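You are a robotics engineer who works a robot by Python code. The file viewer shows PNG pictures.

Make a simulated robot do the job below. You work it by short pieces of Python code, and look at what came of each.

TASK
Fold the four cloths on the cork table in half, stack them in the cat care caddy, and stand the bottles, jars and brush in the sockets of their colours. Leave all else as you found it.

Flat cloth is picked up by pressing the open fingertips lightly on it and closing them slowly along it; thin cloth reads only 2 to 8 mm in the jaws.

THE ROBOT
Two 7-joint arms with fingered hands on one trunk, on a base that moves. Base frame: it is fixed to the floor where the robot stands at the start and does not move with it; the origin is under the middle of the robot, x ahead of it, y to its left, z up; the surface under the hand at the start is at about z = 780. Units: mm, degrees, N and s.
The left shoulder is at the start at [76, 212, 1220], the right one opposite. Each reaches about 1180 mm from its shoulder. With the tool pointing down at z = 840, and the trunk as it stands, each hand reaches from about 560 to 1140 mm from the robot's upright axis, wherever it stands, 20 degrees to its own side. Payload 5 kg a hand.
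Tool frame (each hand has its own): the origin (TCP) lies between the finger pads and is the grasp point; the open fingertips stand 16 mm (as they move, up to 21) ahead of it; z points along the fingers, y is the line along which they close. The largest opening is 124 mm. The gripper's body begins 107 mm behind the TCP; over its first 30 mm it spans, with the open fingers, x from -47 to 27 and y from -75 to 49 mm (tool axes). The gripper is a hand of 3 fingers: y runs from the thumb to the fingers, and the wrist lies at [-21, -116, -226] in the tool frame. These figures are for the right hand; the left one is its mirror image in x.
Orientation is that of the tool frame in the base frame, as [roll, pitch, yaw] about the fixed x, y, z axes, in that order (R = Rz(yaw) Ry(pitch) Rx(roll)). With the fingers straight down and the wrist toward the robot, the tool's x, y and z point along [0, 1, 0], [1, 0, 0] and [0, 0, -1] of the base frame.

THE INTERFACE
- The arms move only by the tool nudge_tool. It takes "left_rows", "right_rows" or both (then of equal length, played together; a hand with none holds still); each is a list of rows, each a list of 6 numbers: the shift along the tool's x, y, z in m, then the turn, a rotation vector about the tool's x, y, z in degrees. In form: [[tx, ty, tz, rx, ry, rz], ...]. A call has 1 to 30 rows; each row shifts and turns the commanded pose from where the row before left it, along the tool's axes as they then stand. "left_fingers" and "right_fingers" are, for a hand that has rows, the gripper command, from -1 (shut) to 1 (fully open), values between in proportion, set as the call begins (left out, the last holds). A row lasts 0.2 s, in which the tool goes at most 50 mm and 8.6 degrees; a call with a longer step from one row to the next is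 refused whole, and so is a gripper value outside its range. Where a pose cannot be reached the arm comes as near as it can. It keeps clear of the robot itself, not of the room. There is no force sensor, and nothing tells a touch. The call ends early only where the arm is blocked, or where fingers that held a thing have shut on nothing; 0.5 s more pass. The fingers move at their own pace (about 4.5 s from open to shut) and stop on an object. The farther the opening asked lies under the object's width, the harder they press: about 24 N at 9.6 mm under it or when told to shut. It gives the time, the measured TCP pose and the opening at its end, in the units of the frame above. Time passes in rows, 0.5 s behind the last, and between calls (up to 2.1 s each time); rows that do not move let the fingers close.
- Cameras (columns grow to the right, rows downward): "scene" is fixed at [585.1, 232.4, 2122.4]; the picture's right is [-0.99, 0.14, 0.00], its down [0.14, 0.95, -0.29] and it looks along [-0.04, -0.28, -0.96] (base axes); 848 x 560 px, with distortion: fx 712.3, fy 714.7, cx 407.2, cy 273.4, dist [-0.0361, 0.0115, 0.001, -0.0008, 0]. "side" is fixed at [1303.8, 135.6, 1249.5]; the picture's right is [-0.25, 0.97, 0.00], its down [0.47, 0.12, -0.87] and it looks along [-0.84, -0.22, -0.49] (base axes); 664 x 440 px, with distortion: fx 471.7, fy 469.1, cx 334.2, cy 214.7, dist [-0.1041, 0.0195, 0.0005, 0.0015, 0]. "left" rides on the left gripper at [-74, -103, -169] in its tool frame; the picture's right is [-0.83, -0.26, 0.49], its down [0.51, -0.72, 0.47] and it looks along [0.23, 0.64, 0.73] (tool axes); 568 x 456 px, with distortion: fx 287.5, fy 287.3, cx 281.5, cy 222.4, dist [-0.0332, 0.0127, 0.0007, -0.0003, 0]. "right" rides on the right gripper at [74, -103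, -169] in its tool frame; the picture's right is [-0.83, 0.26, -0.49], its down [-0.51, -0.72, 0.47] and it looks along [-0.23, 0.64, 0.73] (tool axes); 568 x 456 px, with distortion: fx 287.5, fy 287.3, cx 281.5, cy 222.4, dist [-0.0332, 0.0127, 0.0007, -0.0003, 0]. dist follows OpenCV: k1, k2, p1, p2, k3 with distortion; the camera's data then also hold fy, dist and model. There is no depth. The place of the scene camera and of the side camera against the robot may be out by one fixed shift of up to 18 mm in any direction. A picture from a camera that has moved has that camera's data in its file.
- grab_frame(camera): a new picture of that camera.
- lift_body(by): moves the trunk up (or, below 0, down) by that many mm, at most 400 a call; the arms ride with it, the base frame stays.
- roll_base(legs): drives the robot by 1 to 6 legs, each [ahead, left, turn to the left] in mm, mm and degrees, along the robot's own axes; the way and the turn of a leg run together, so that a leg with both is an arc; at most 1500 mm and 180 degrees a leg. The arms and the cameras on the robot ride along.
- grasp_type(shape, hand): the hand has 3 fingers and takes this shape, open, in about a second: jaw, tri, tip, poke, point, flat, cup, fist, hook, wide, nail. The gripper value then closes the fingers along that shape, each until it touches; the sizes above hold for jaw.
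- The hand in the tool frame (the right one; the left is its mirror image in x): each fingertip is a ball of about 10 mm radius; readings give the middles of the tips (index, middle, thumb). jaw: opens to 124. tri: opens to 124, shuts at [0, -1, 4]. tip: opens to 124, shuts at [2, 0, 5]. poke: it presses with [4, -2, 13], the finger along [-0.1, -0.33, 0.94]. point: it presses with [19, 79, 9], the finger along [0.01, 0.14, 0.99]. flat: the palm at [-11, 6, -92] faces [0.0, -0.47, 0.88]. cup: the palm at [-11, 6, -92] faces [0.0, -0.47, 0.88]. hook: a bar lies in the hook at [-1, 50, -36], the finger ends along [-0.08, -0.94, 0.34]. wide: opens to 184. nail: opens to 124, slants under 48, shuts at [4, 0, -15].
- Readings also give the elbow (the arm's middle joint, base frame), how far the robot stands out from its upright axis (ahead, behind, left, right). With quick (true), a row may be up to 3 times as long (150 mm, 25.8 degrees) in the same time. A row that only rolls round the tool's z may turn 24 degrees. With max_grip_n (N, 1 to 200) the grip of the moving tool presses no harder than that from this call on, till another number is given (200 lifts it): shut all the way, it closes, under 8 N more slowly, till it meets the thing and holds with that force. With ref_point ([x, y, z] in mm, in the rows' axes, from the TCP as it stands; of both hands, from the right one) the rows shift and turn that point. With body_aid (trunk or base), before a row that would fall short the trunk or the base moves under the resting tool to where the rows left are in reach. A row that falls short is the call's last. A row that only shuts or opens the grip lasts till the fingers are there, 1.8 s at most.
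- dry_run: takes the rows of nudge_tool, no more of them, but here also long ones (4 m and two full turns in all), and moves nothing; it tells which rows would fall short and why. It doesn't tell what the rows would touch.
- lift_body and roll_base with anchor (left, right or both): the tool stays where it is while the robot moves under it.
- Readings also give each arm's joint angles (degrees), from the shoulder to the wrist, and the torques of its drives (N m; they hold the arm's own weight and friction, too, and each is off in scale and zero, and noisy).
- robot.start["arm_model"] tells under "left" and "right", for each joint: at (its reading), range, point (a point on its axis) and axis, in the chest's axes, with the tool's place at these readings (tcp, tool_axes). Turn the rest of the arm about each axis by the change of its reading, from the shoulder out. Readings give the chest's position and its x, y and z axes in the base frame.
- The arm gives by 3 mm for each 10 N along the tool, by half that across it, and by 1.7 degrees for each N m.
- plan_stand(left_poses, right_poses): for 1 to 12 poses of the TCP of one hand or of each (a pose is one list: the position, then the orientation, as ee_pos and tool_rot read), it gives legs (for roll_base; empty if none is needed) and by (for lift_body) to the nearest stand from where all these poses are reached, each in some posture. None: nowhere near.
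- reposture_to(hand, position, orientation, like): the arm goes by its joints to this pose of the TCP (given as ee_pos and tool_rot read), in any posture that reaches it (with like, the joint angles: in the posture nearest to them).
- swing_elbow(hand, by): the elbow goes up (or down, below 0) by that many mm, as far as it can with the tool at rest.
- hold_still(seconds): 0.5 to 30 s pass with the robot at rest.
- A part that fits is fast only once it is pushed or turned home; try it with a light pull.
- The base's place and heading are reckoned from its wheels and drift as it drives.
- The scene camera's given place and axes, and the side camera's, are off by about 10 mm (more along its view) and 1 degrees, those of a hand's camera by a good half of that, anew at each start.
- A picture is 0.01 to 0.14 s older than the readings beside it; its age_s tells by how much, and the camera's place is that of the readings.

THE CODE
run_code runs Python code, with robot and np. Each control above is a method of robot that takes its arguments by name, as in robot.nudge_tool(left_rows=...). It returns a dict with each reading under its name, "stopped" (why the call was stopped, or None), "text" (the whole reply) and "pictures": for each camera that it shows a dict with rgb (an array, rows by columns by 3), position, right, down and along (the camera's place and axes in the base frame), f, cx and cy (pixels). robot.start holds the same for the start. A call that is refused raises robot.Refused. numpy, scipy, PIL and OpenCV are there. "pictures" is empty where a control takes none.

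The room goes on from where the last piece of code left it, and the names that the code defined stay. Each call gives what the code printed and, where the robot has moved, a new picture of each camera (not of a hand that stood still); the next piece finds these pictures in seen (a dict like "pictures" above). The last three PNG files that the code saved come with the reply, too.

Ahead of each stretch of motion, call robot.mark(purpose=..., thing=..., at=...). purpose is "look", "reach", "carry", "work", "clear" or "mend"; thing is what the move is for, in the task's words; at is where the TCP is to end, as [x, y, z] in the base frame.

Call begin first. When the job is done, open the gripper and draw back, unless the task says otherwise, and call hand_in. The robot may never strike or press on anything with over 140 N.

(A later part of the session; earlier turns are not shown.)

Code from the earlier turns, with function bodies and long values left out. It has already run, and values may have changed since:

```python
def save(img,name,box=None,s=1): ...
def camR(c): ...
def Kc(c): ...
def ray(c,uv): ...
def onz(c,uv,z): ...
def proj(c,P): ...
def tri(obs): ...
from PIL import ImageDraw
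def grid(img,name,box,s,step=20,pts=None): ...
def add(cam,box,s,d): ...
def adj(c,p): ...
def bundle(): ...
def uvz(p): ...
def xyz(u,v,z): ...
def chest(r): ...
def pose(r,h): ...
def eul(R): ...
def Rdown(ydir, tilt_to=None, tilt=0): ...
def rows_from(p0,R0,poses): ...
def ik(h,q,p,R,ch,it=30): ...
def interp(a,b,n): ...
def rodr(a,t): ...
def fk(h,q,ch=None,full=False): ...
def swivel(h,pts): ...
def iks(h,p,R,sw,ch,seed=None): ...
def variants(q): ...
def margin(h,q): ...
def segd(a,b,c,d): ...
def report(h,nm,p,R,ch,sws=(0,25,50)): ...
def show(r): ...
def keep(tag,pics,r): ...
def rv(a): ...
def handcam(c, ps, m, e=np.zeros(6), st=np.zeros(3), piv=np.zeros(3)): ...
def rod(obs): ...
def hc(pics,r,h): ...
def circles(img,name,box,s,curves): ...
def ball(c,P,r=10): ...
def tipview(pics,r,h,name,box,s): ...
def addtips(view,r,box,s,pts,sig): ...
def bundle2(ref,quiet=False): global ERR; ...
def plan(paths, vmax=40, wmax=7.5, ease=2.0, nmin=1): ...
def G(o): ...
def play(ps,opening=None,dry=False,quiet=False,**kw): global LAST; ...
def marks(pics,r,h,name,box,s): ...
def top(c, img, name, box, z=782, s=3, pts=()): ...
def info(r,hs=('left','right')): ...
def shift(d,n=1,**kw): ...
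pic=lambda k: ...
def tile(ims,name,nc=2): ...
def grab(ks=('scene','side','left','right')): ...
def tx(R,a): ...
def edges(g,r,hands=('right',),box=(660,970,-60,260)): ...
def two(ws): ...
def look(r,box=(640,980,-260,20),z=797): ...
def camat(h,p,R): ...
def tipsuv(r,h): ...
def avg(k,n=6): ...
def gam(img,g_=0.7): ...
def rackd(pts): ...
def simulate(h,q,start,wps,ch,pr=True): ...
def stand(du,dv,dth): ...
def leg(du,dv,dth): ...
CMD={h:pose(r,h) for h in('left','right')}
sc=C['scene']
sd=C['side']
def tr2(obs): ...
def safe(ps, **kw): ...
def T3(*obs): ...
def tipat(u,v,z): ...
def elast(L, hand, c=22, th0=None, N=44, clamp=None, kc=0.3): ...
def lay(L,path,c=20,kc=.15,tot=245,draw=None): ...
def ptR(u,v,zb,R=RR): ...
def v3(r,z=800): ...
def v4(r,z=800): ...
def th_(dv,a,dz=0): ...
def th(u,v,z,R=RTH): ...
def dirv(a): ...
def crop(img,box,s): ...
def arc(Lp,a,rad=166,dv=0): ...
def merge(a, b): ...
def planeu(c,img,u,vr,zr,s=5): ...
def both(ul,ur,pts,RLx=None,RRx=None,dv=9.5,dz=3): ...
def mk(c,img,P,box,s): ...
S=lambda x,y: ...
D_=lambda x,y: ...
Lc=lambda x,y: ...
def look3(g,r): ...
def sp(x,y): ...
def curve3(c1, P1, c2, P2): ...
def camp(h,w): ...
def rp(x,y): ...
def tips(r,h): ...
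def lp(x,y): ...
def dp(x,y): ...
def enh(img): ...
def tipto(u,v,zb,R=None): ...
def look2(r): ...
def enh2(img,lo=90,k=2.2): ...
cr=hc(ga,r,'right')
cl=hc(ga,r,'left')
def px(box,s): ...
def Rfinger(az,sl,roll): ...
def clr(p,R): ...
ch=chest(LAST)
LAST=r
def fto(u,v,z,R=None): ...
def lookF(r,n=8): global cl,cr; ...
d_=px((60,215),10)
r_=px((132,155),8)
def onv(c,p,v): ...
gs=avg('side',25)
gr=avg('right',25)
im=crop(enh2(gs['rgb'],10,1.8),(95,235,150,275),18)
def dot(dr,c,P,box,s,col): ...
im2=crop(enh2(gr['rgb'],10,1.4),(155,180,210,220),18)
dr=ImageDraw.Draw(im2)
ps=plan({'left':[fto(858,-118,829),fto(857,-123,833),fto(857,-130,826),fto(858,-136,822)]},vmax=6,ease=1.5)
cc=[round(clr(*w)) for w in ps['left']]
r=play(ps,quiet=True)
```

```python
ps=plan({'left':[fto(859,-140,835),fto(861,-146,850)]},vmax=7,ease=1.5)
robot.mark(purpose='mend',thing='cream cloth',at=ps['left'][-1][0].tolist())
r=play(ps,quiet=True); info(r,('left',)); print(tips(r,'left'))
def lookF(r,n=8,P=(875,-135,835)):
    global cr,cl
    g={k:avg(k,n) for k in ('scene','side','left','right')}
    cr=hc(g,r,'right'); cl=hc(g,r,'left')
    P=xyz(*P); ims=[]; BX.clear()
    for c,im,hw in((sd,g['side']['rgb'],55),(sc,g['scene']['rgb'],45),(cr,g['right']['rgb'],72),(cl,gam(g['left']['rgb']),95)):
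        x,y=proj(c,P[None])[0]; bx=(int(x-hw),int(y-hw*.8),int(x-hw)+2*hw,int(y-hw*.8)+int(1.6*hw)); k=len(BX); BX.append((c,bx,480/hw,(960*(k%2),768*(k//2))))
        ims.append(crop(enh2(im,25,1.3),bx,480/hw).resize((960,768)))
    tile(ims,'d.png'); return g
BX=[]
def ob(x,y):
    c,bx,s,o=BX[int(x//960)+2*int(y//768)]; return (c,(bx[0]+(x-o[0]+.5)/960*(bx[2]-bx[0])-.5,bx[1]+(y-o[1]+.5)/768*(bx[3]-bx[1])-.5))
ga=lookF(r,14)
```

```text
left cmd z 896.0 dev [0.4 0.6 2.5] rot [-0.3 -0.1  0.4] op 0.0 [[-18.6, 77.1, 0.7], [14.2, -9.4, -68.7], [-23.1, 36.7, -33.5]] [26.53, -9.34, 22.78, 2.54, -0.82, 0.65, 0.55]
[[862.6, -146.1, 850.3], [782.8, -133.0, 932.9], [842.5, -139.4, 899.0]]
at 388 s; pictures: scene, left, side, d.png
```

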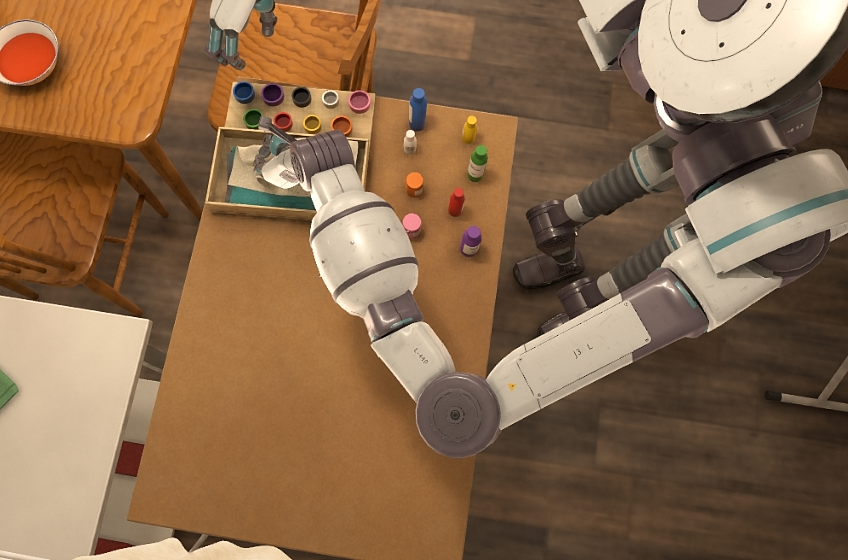

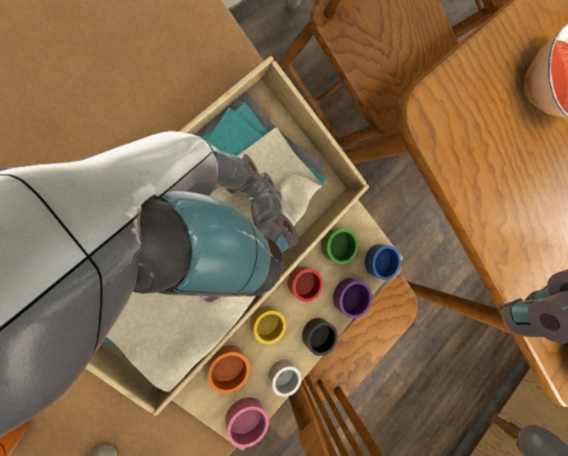

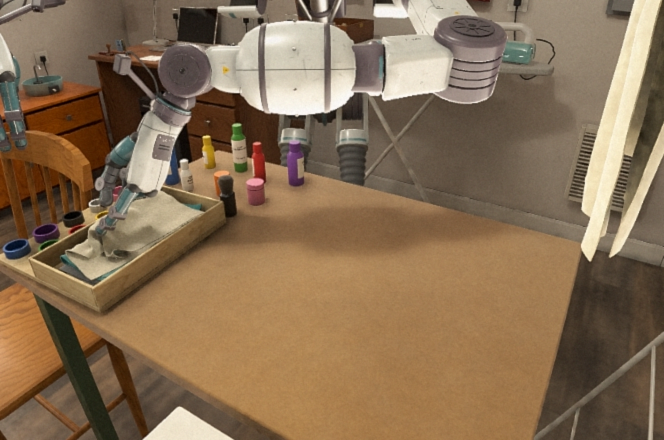

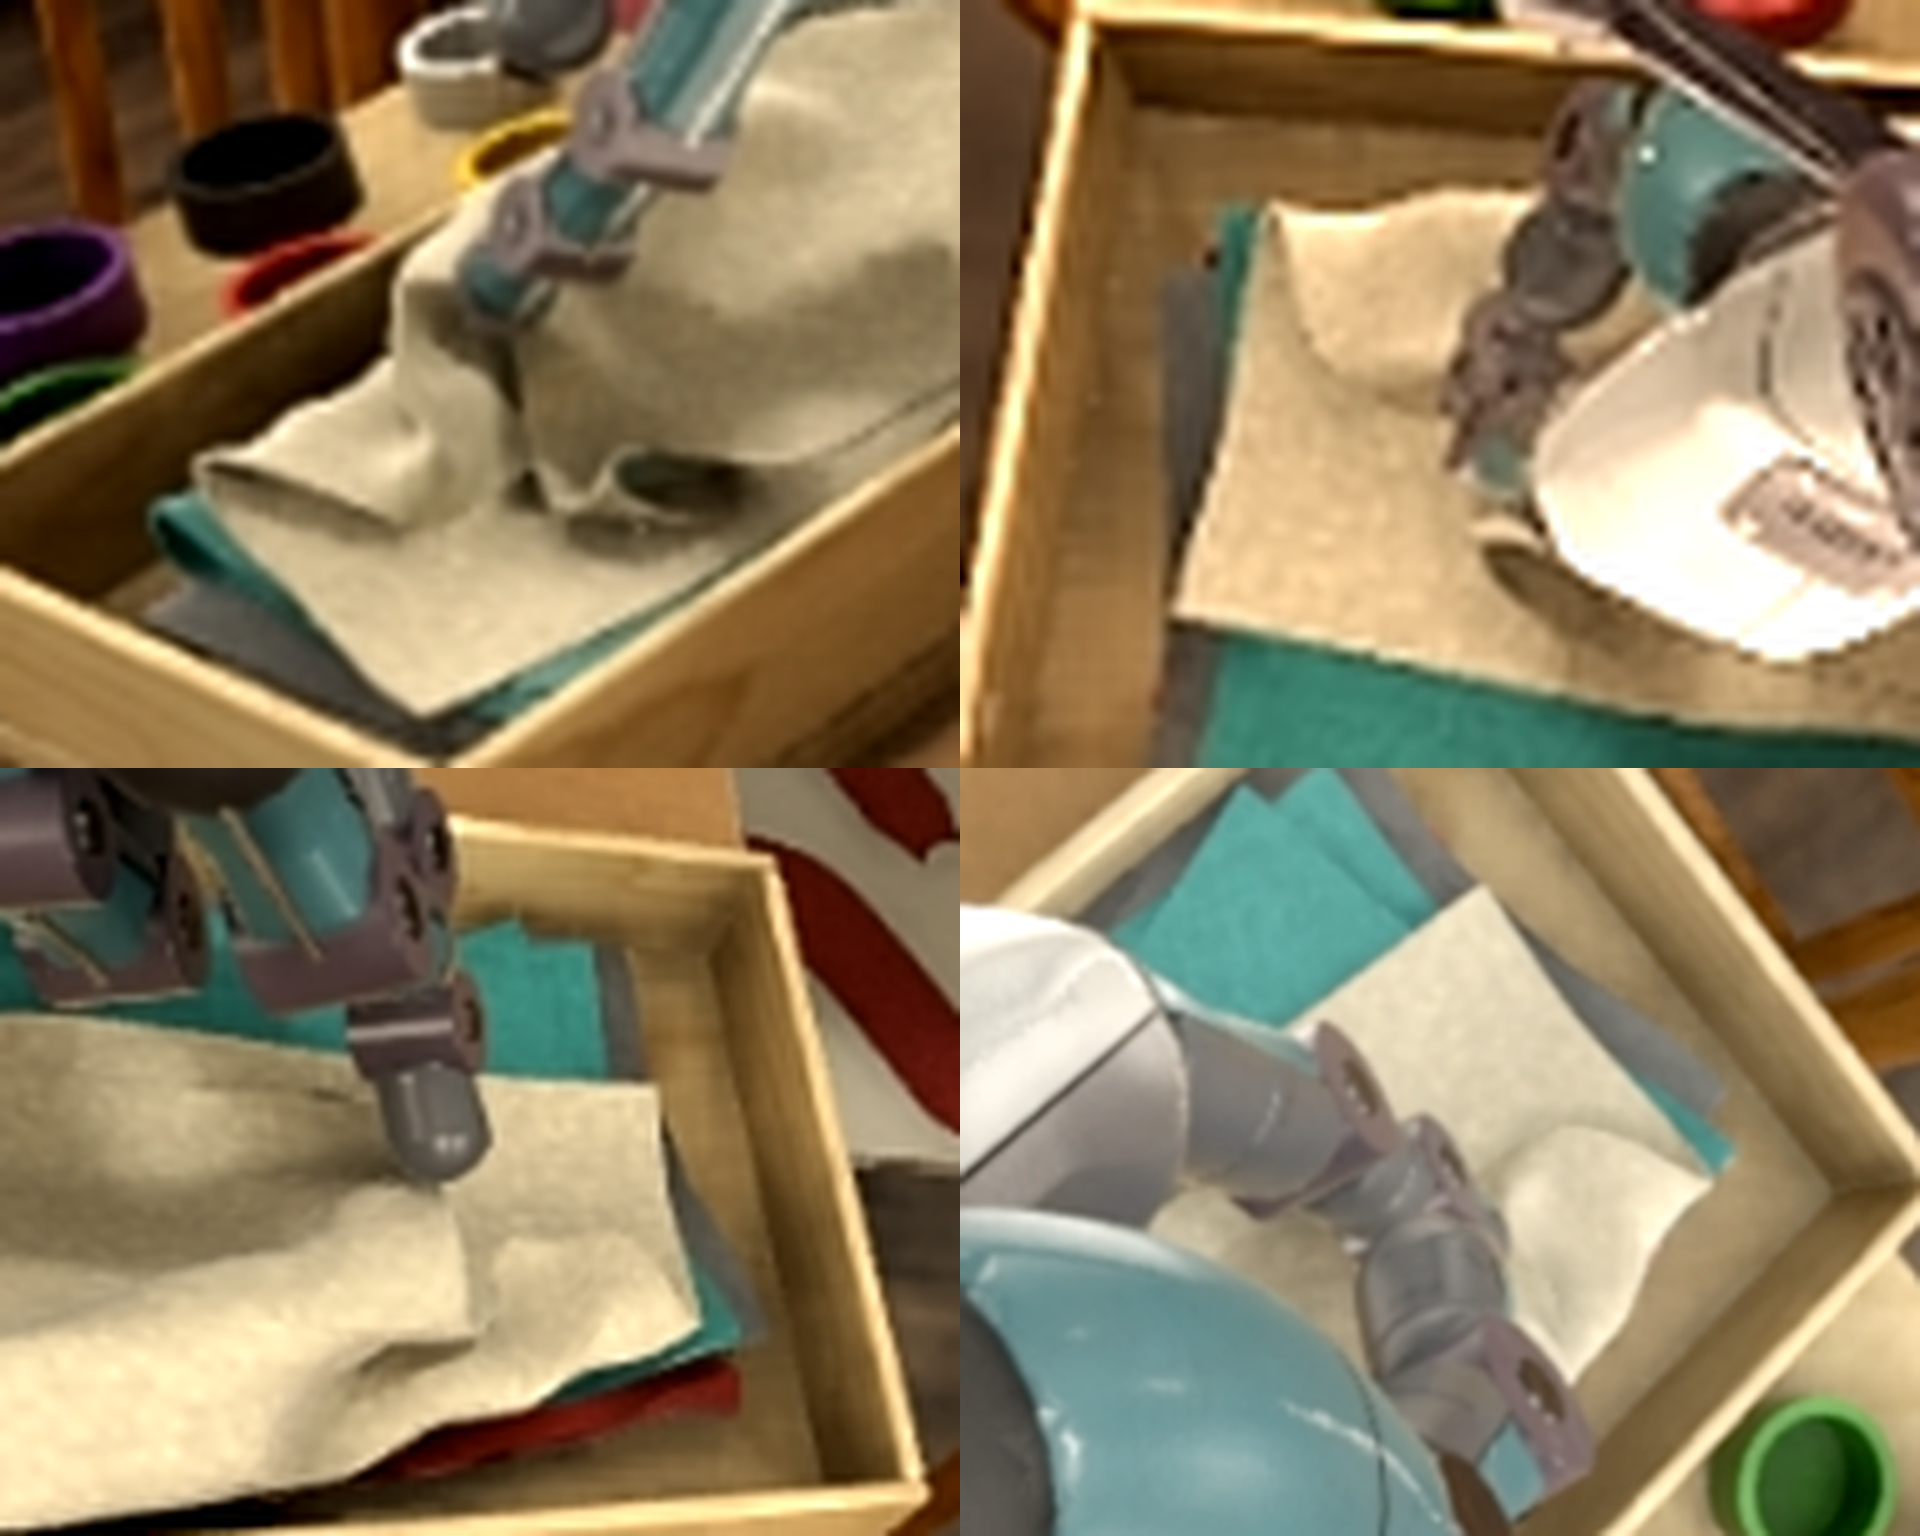

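```python
robot.mark(purpose='mend',thing='cream cloth',at=xyz(848,-172,915).tolist())
L=[fto(840,-95,885),fto(800,-10,915),fto(780,30,925)]
Rr=[(xyz(876,-280,995),Rdown(66)),(xyz(858,-215,955),Rdown(90)),(xyz(848,-172,915),Rdown(100))]
ps=plan({'left':L,'right':Rr},vmax=26)
print([round(clr(*w)) for w in ps['left']])
simulate('left',np.array(LAST['left_joint angles']),CMD['left'],list(zip('abc',L)),ch)
if play(ps,dry=True):
    r=play(ps,opening={'right':44})
    ga=lookF(r,14,(850,-150,840))
```

```text
[56, 56, 55, 57, 64, 74, 88, 104, 119, 128, 131]
left a [105.  19. -87. 103.  67. -60. 140.] err 0.0 elbow [ 399.  337. 1113.] rack 244
left b [106.  30. -85. 110.  73. -60. 135.] err 0.1 elbow [ 334.  400. 1134.] rack 185
left c [107.  35. -84. 113.  76. -60. 132.] err 0.0 elbow [ 299.  424. 1142.] rack 175
dry 11 every row is in reach
t 390.6 stopped None base [30.6, -225.9, 11.5] chest [86.9, -213.7, 1232.1]
  left [733.2 -10.8 972.2] dev [0.4 0.1 1.2] [-0.3 -0.1  0.4] open 0.0 q [106, 35, -83, 113, 75, -61, 132] elb [ 298.  424. 1139.]
  right [ 848.8 -172.5  916.3] dev [ 0.8 -0.5  1.3] [-0.1  0.  -0.1] open 44.1 q [95, 69, -71, 102, 108, -62, -47] elb [ 637. -647. 1153.]
at 391 s; pictures: scene, right, left, side, d.png
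```

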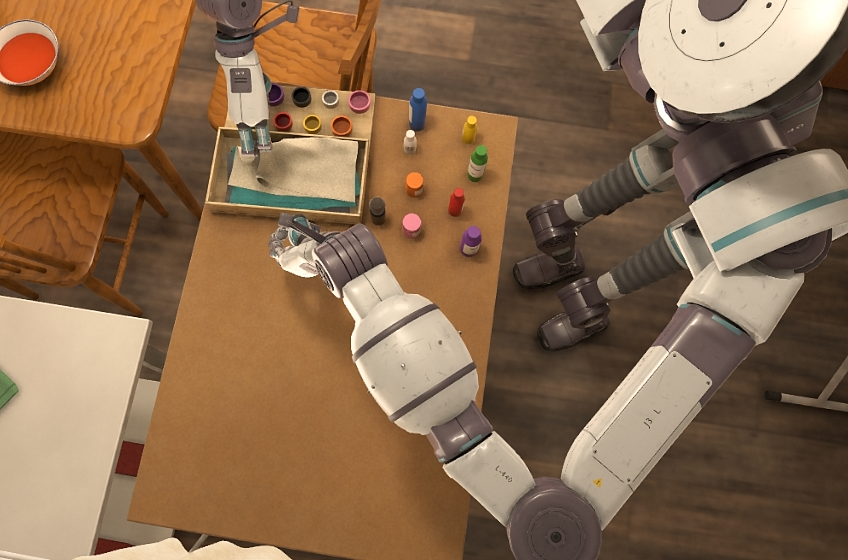

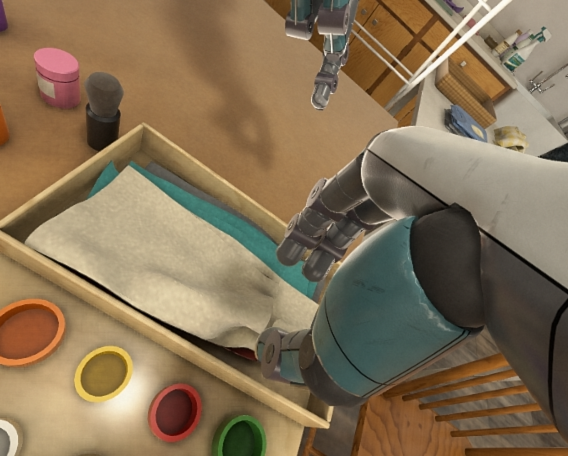

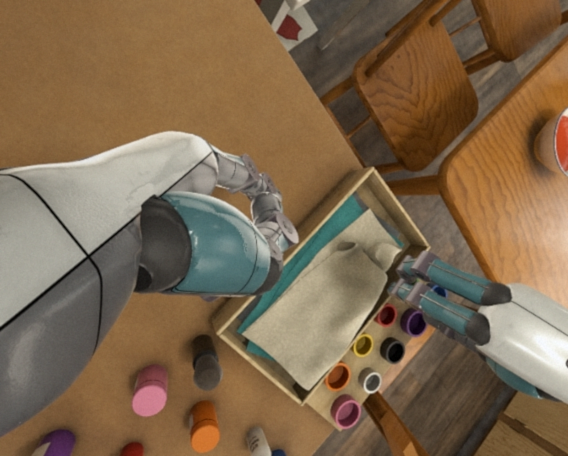

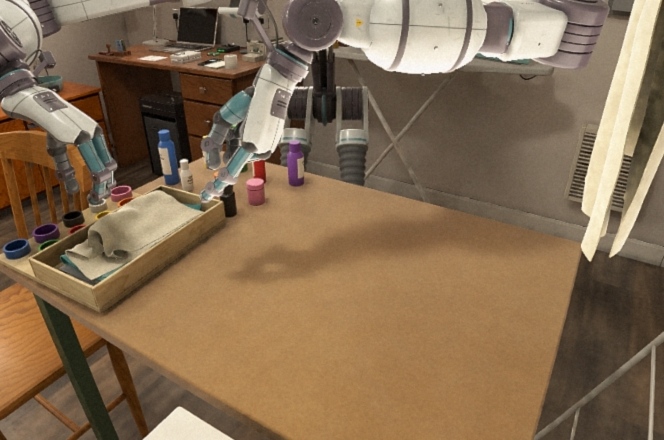

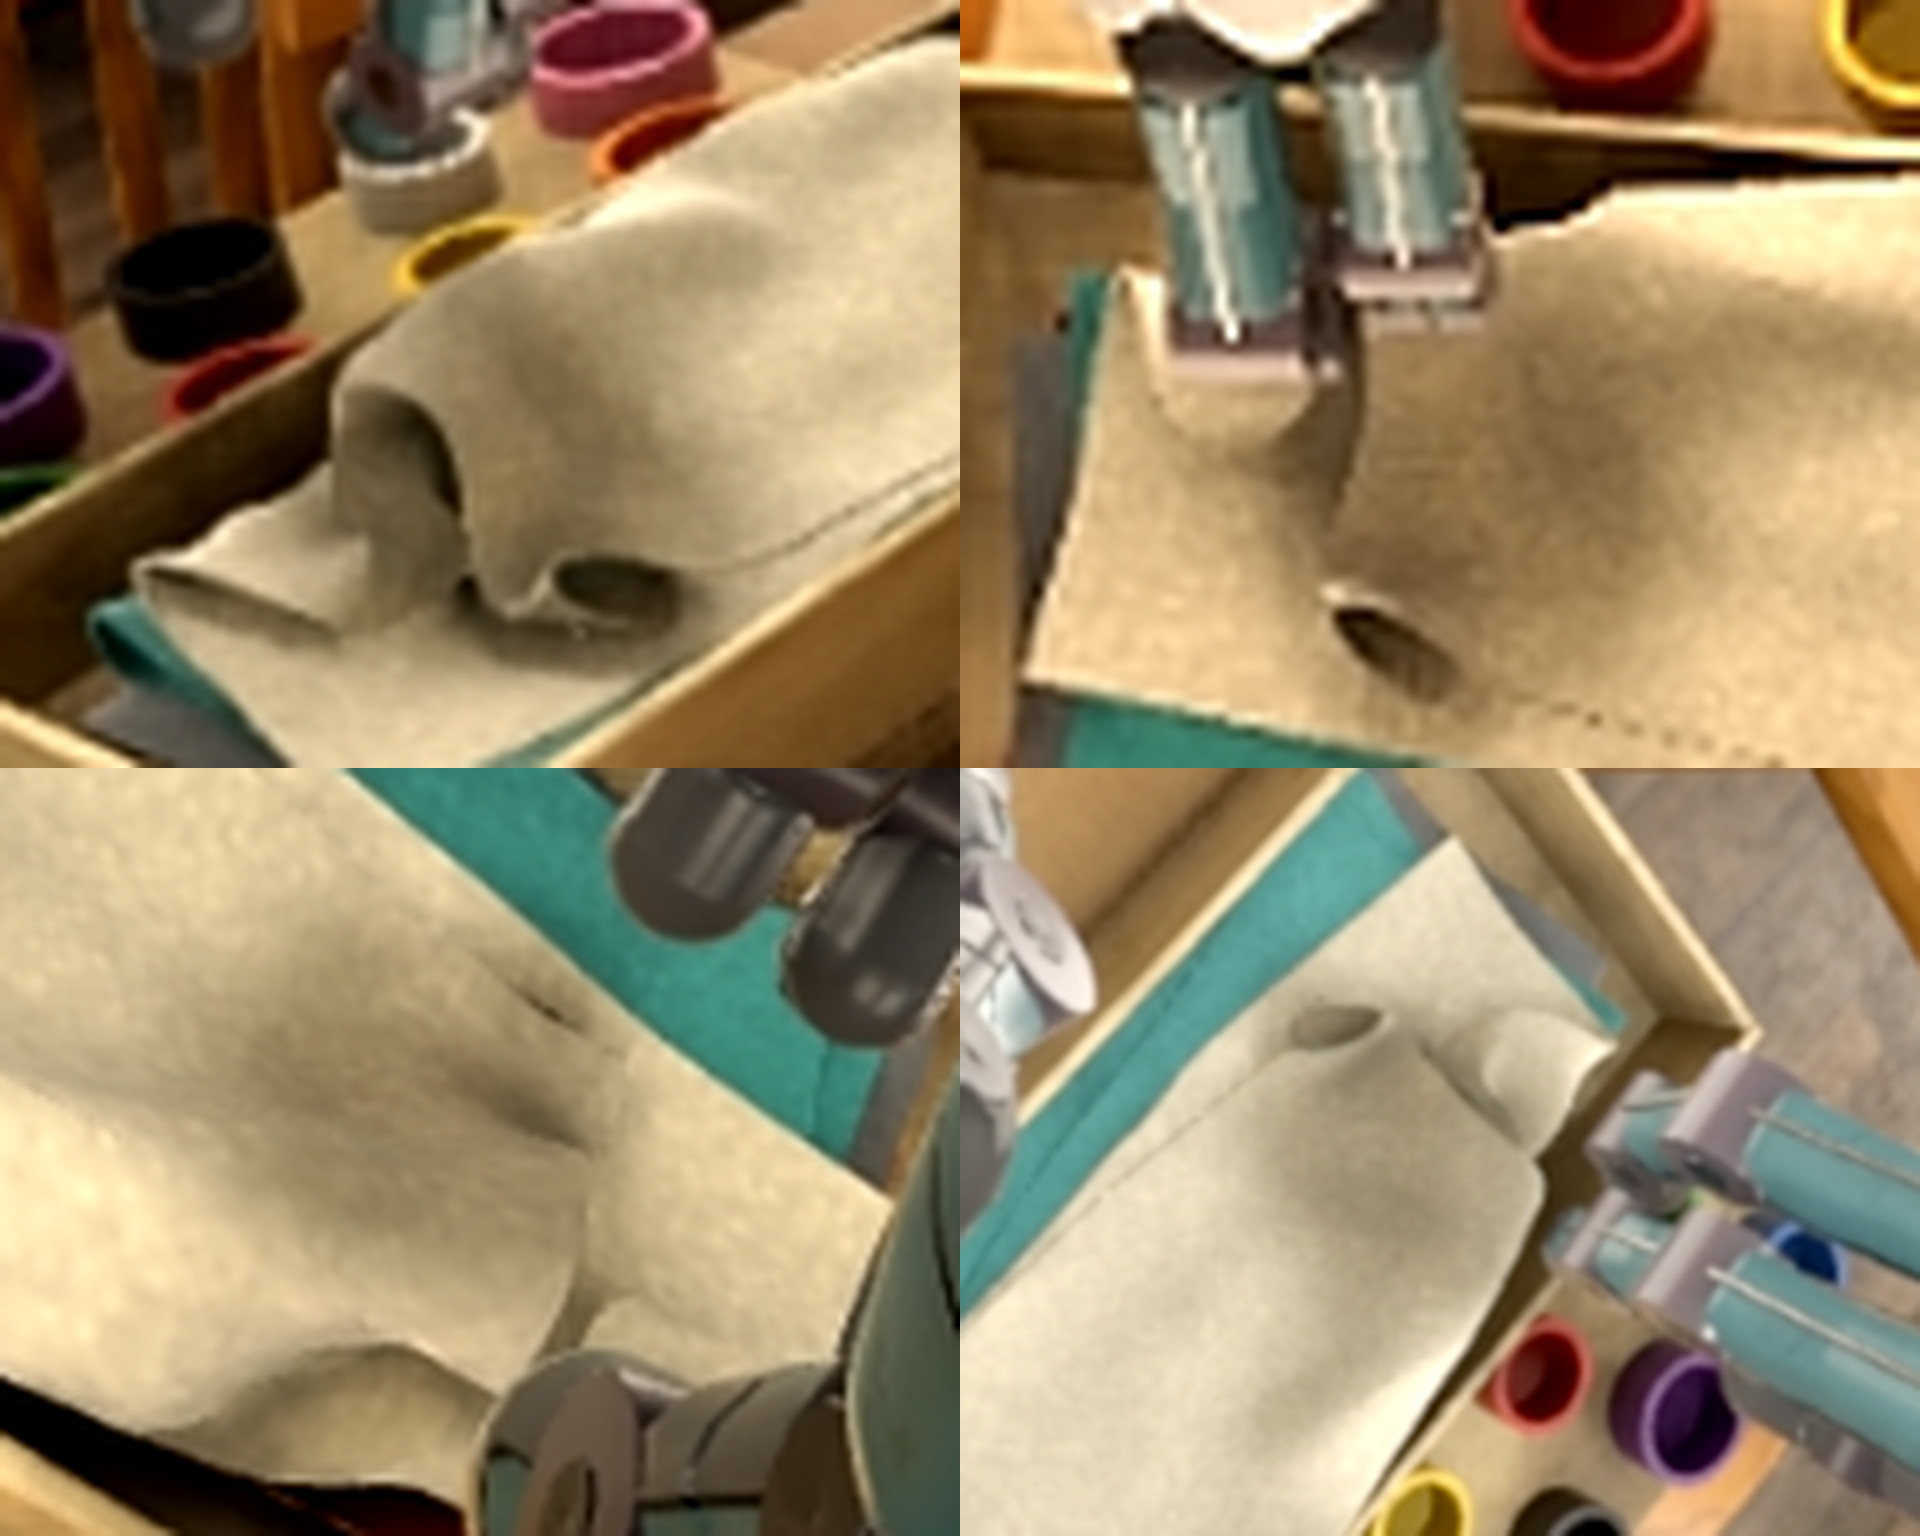

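```python
def cv3(P1,P2): curve3(ob(*P1[0])[0],[ob(*p)[1] for p in P1],ob(*P2[0])[0],[ob(*p)[1] for p in P2])
print('side/right'); cv3([(490,1390),(440,1360),(380,1345),(300,1355),(230,1390)],[(335,420),(345,365),(400,305),(470,258),(580,222),(680,140)])
print('left/right'); cv3([(490,1390),(440,1360),(380,1345),(300,1355),(230,1390)],[(1535,1160),(1543,1200),(1520,1260),(1480,1330),(1420,1430),(1370,1520)])
print('left/side'); cv3([(1543,1200),(1520,1260),(1480,1330),(1420,1430)],[(335,420),(345,365),(400,305),(470,258),(580,222),(680,140)])
print('hood rim'); cv3([(1525,1150),(1490,1115),(1450,1075),(1415,1045)],[(340,400),(370,385),(420,410),(450,460),(468,530),(490,595),(515,612)])
print('mouth',T3(ob(1328,597),ob(1385,1017),ob(552,572)),'corner',T3(ob(1452,698),ob(1292,1022),ob(678,612)))
```

```text
side/right
(array([ 865.4, -175.4,  840.9]), [0.0, 0.0])
(array([ 856.5, -178.1,  845.8]), [0.0, 0.0])
(array([ 848.8, -181.3,  846.7]), [0.0, 0.0])
(array([ 841.5, -187.2,  844.8]), [0.0, 0.0])
(array([ 837.2, -193.9,  841.1]), [0.0, 0.0])
left/right
(array([ 863.9, -177.4,  845.8]), [0.1, 0.1])
(array([ 855.9, -179. ,  848.2]), [0.0, 0.0])
(array([ 848.2, -182.2,  848.9]), [0.0, 0.0])
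(array([ 841.3, -187.5,  845.6]), [0.1, 0.1])
(array([ 837.5, -193.6,  840.2]), [0.1, 0.1])
left/side
(array([ 863.5, -176.4,  845.5]), [1.0, 1.0])
(array([ 853.4, -195.1,  833.7]), [0.0, 0.0])
(array([ 828.7, -194.5,  841.9]), [0.0, 0.0])
(array([ 800.7, -211.4,  831.5]), [0.0, 0.0])
hood rim
(array([ 867.7, -161.4,  846.7]), [0.0, 0.0])
(array([ 865.7, -147. ,  845.1]), [0.1, 0.1])
(array([ 868.1, -137.1,  833.3]), [0.0, 0.0])
(array([ 871.1, -131.5,  818.8]), [0.0, 0.0])
mouth (array([ 867.4, -115.1,  821.4]), [1.3, 1.7, 1.2]) corner (array([ 848.4, -106.1,  804.2]), [2.1, 2.0, 0.3])
at 391 s; pictures: none, as the robot has not moved
```

```python
print('crest',T3(ob(360,545),ob(1490,1072),ob(1295,410)),T3(ob(360,545),ob(600,1315)))
print('edge',T3(ob(335,630),ob(1525,1012)),T3(ob(335,630),ob(1190,430)))
print('E',T3(ob(135,572),ob(1612,1045),ob(1122,268)))
print('nose'); cv3([(1590,1075),(1570,1100),(1548,1130)],[(135,568),(185,550),(225,515),(280,492),(330,465)])
print('teal end',T3(ob(92,618),ob(1625,1022),ob(1078,268)))
print('rear foot'); cv3([(1500,1012),(1470,1022),(1445,1045)],[(335,632),(380,625),(420,600),(458,578)])
```

```text
crest (array([ 882.8, -150.3,  823.5]), [0.5, 1.5, 1.6]) (array([ 881.7, -150.3,  822.8]), [1.4, 1.4])
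edge (array([ 900.5, -142.7,  820.3]), [5.5, 5.5]) (array([ 899.6, -141.9,  817.4]), [2.9, 2.9])
E (array([ 917.2, -169.2,  830.2]), [0.3, 1.2, 1.0])
nose
(array([ 908.2, -175.3,  825.9]), [0.0, 0.0])
(array([ 897.9, -175.7,  826.7]), [0.0, 0.0])
(array([ 887.3, -178.2,  825.6]), [0.0, 0.0])
teal end (array([ 927.1, -170. ,  825.6]), [0.5, 1.4, 0.9])
rear foot
(array([ 898.3, -142.6,  816.5]), [2.3, 2.3])
(array([ 892.5, -142.9,  812.3]), [0.0, 0.0])
(array([ 882.9, -143.8,  810. ]), [0.0, 0.0])
at 391 s; pictures: none, as the robot has not moved
```

```python
RT_=tx(Rdown(90),15)
OFFR=xyz(1.5,-2.2,-0.4)
pth=xyz(891,-174,833.5)
pT=pth+RT_[:,1]*24-RT_[:,2]*4-OFFR
print(uvz(pT),uvz(pT+OFFR+RT_@np.array([8,24,4.5])))
ps=plan({'right':[(pT+xyz(-8,-4,50),tx(Rdown(92),11)),(pT+xyz(0,0,18),RT_),(pT,RT_)]},vmax=12,wmax=5)
if play(ps,dry=True):
    robot.mark(purpose='mend',thing='cream cloth',at=pT.tolist())
    r=play(ps,opening={'right':28}); print(tips(r,'right'))
    ga=lookF(r,12,(885,-150,830))
```

```text
[ 889.5 -147.6  831.6] [ 883.  -127.8  820.6]
dry 11 every row is in reach
t 393.2 stopped None base [30.6, -225.9, 11.5] chest [86.7, -213.7, 1232.9]
  left [733.3 -10.6 972.1] dev [0.5 0.3 1.1] [-0.3 -0.1  0.4] open 0.0 q [106, 35, -83, 113, 75, -61, 132] elb [ 298.  424. 1139.]
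  right [ 889.6 -148.1  833.7] dev [ 0.1 -0.5  2.1] [-0.2  0.1  0.1] open 27.7 q [97, 59, -78, 94, 90, -65, -30] elb [ 678. -576. 1129.]
[[881.7, -125.9, 822.6], [904.3, -126.6, 822.6], [889.4, -172.9, 837.0]]
at 393 s; pictures: scene, right, side, d.png
```

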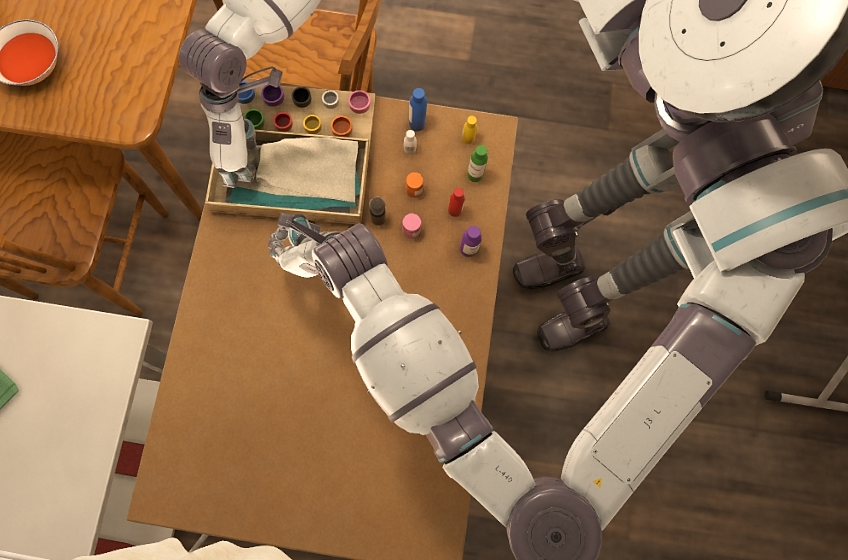

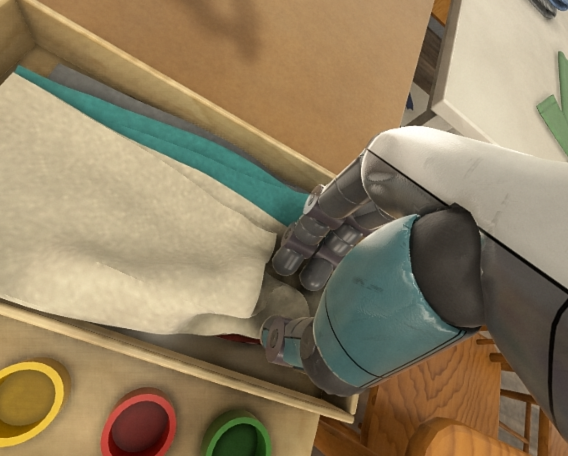

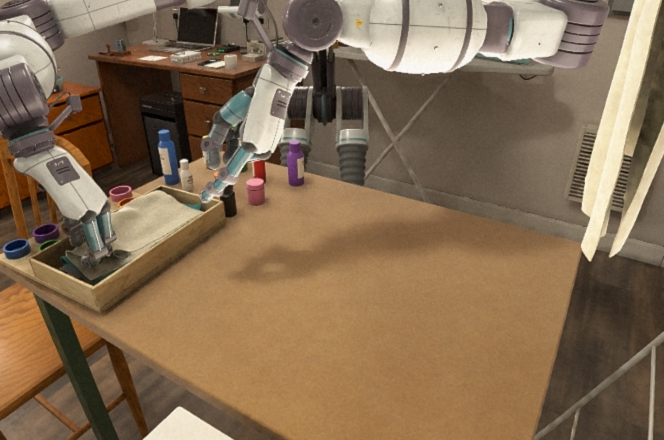

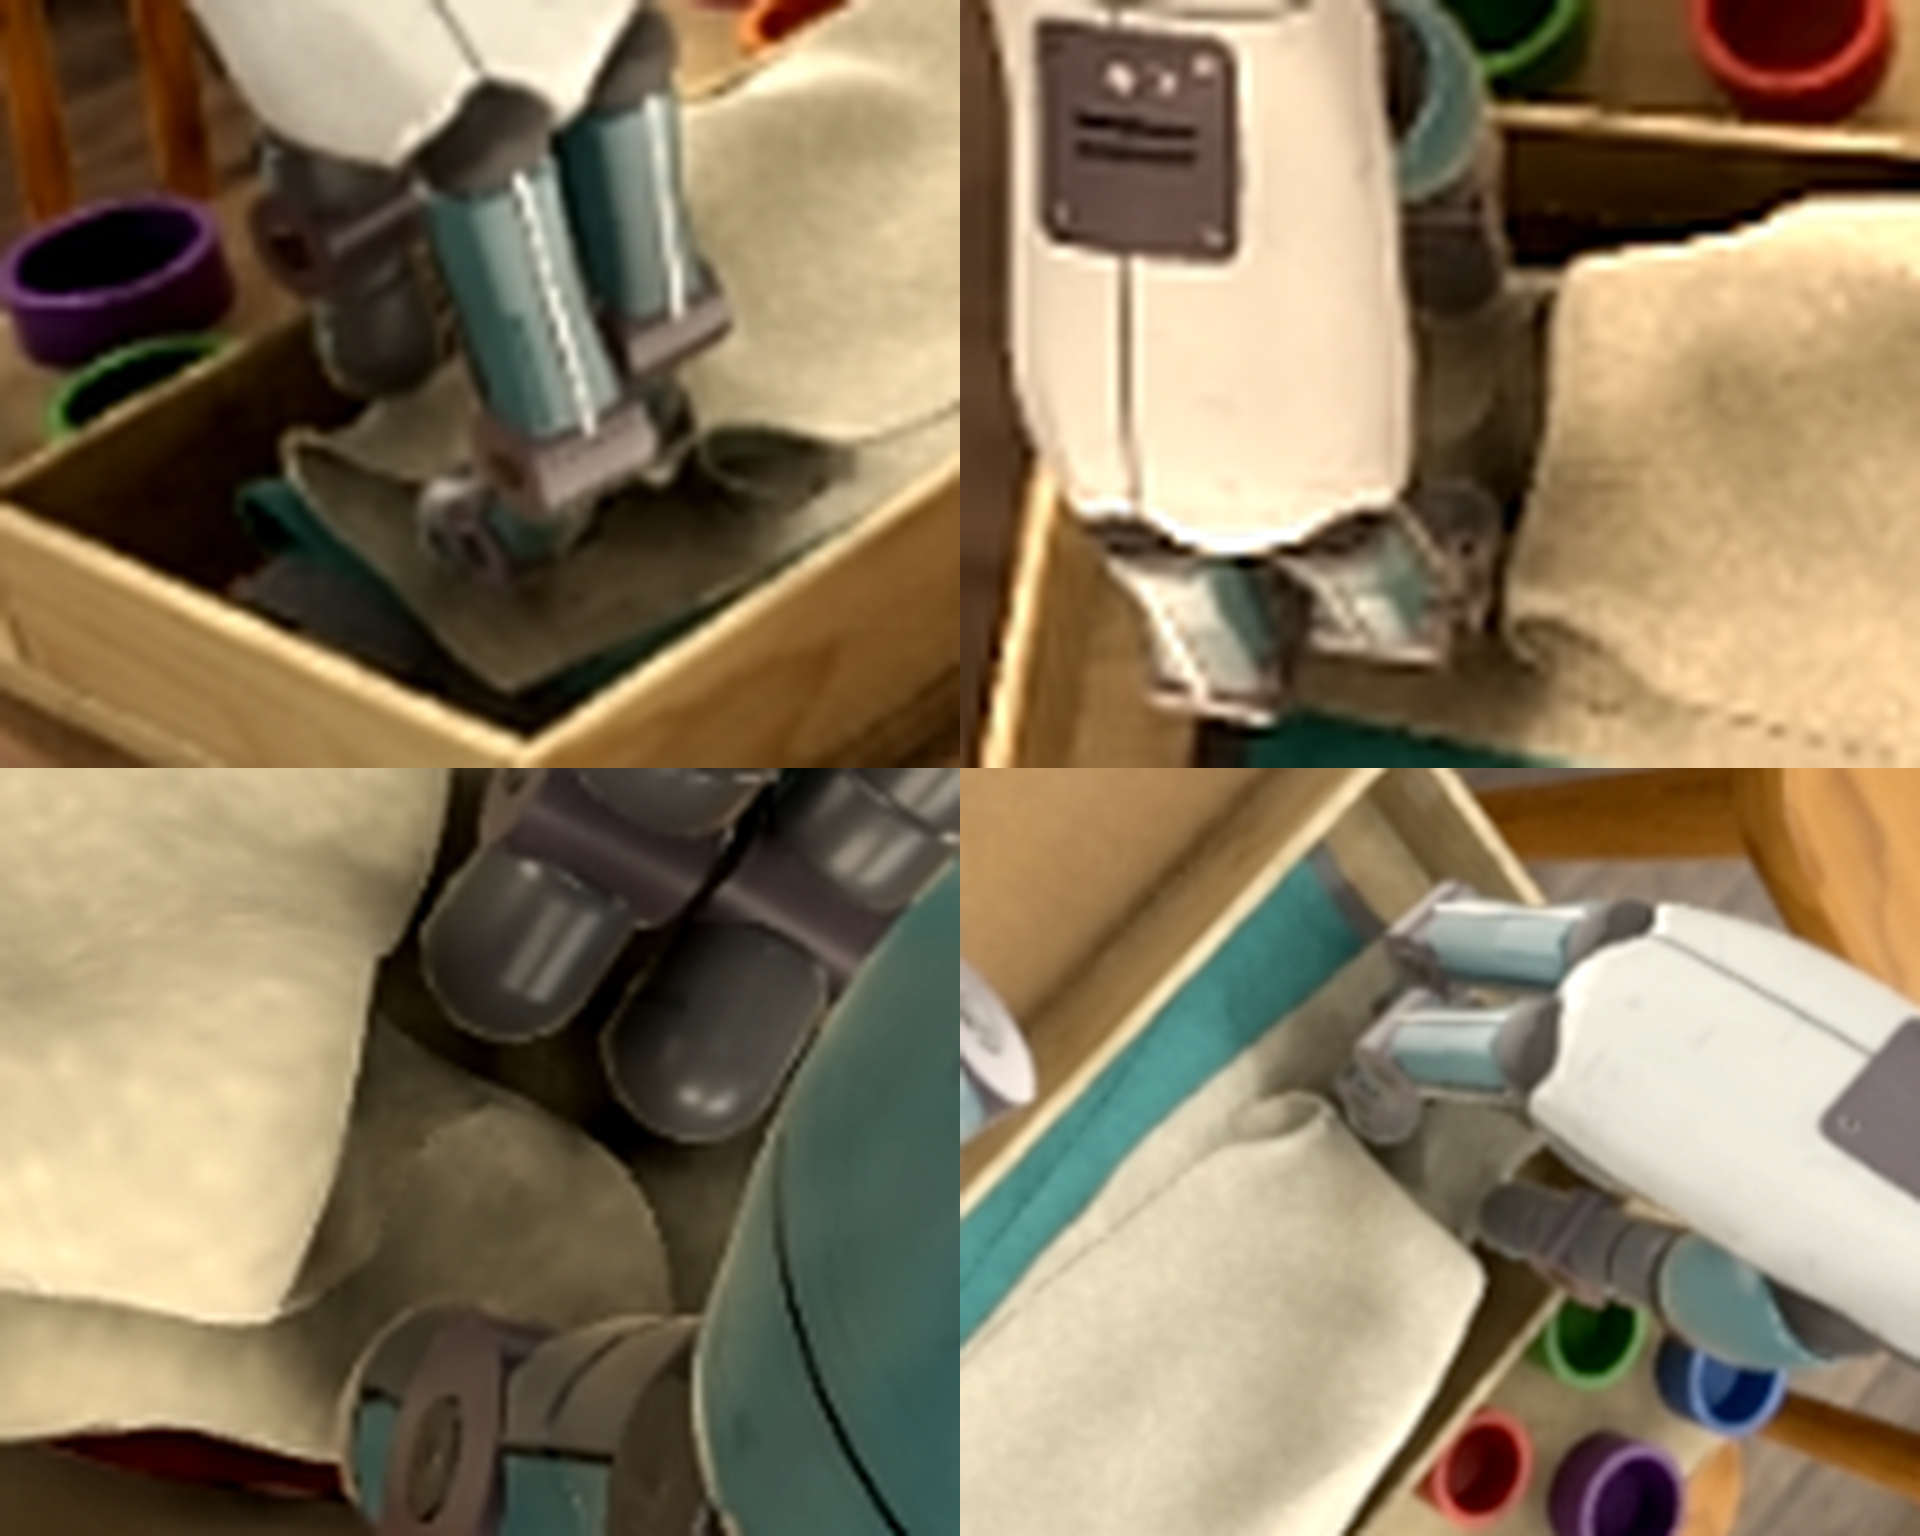

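```python
print('thumb',T3(ob(382,338),ob(1508,1215)))
p0=CMD['right'][0]; yv=RT_[:,1]
ps={'right':[(p0-yv*12*min(1,(k+1)/5)+xyz(0,1.5,-2)*min(1,(k+1)/2),RT_) for k in range(9)]}
r=safe(ps,opening={'right':0}); info(r,('right',)); print(tips(r,'right'))
ga=lookF(r,12,(885,-150,830))
```

```text
thumb (array([ 889.7, -175.5,  835. ]), [0.9, 0.9])
t 395.4 stopped None base [30.6, -225.9, 11.5] chest [86.7, -213.6, 1232.9]
  left [733.3 -10.6 972.1] dev [0.5 0.3 1.1] [-0.3 -0.1  0.4] open 0.0 q [106, 35, -83, 113, 75, -61, 132] elb [ 298.  424. 1139.]
  right [ 890.  -157.9  834.1] dev [ 0.5 -0.2  1.4] [-0.2  0.1  0.1] open 0.0 q [97, 60, -78, 94, 90, -65, -31] elb [ 674. -583. 1131.]
  right cmd z 832.7 dev [ 0.5 -0.2  1.4] rot [-0.2  0.1  0.1] op 0.0 [[9.2, 3.9, 5.1], [-15.9, 0.8, 4.7], [-0.3, -5.1, 4.1]] [31.72, 8.66, 16.89, 5.09, 0.57, 0.51, 0.16]
[[880.7, -155.4, 828.2], [905.8, -158.4, 829.3], [890.2, -163.9, 831.4]]
at 402 s; pictures: scene, right, side, d.png
```

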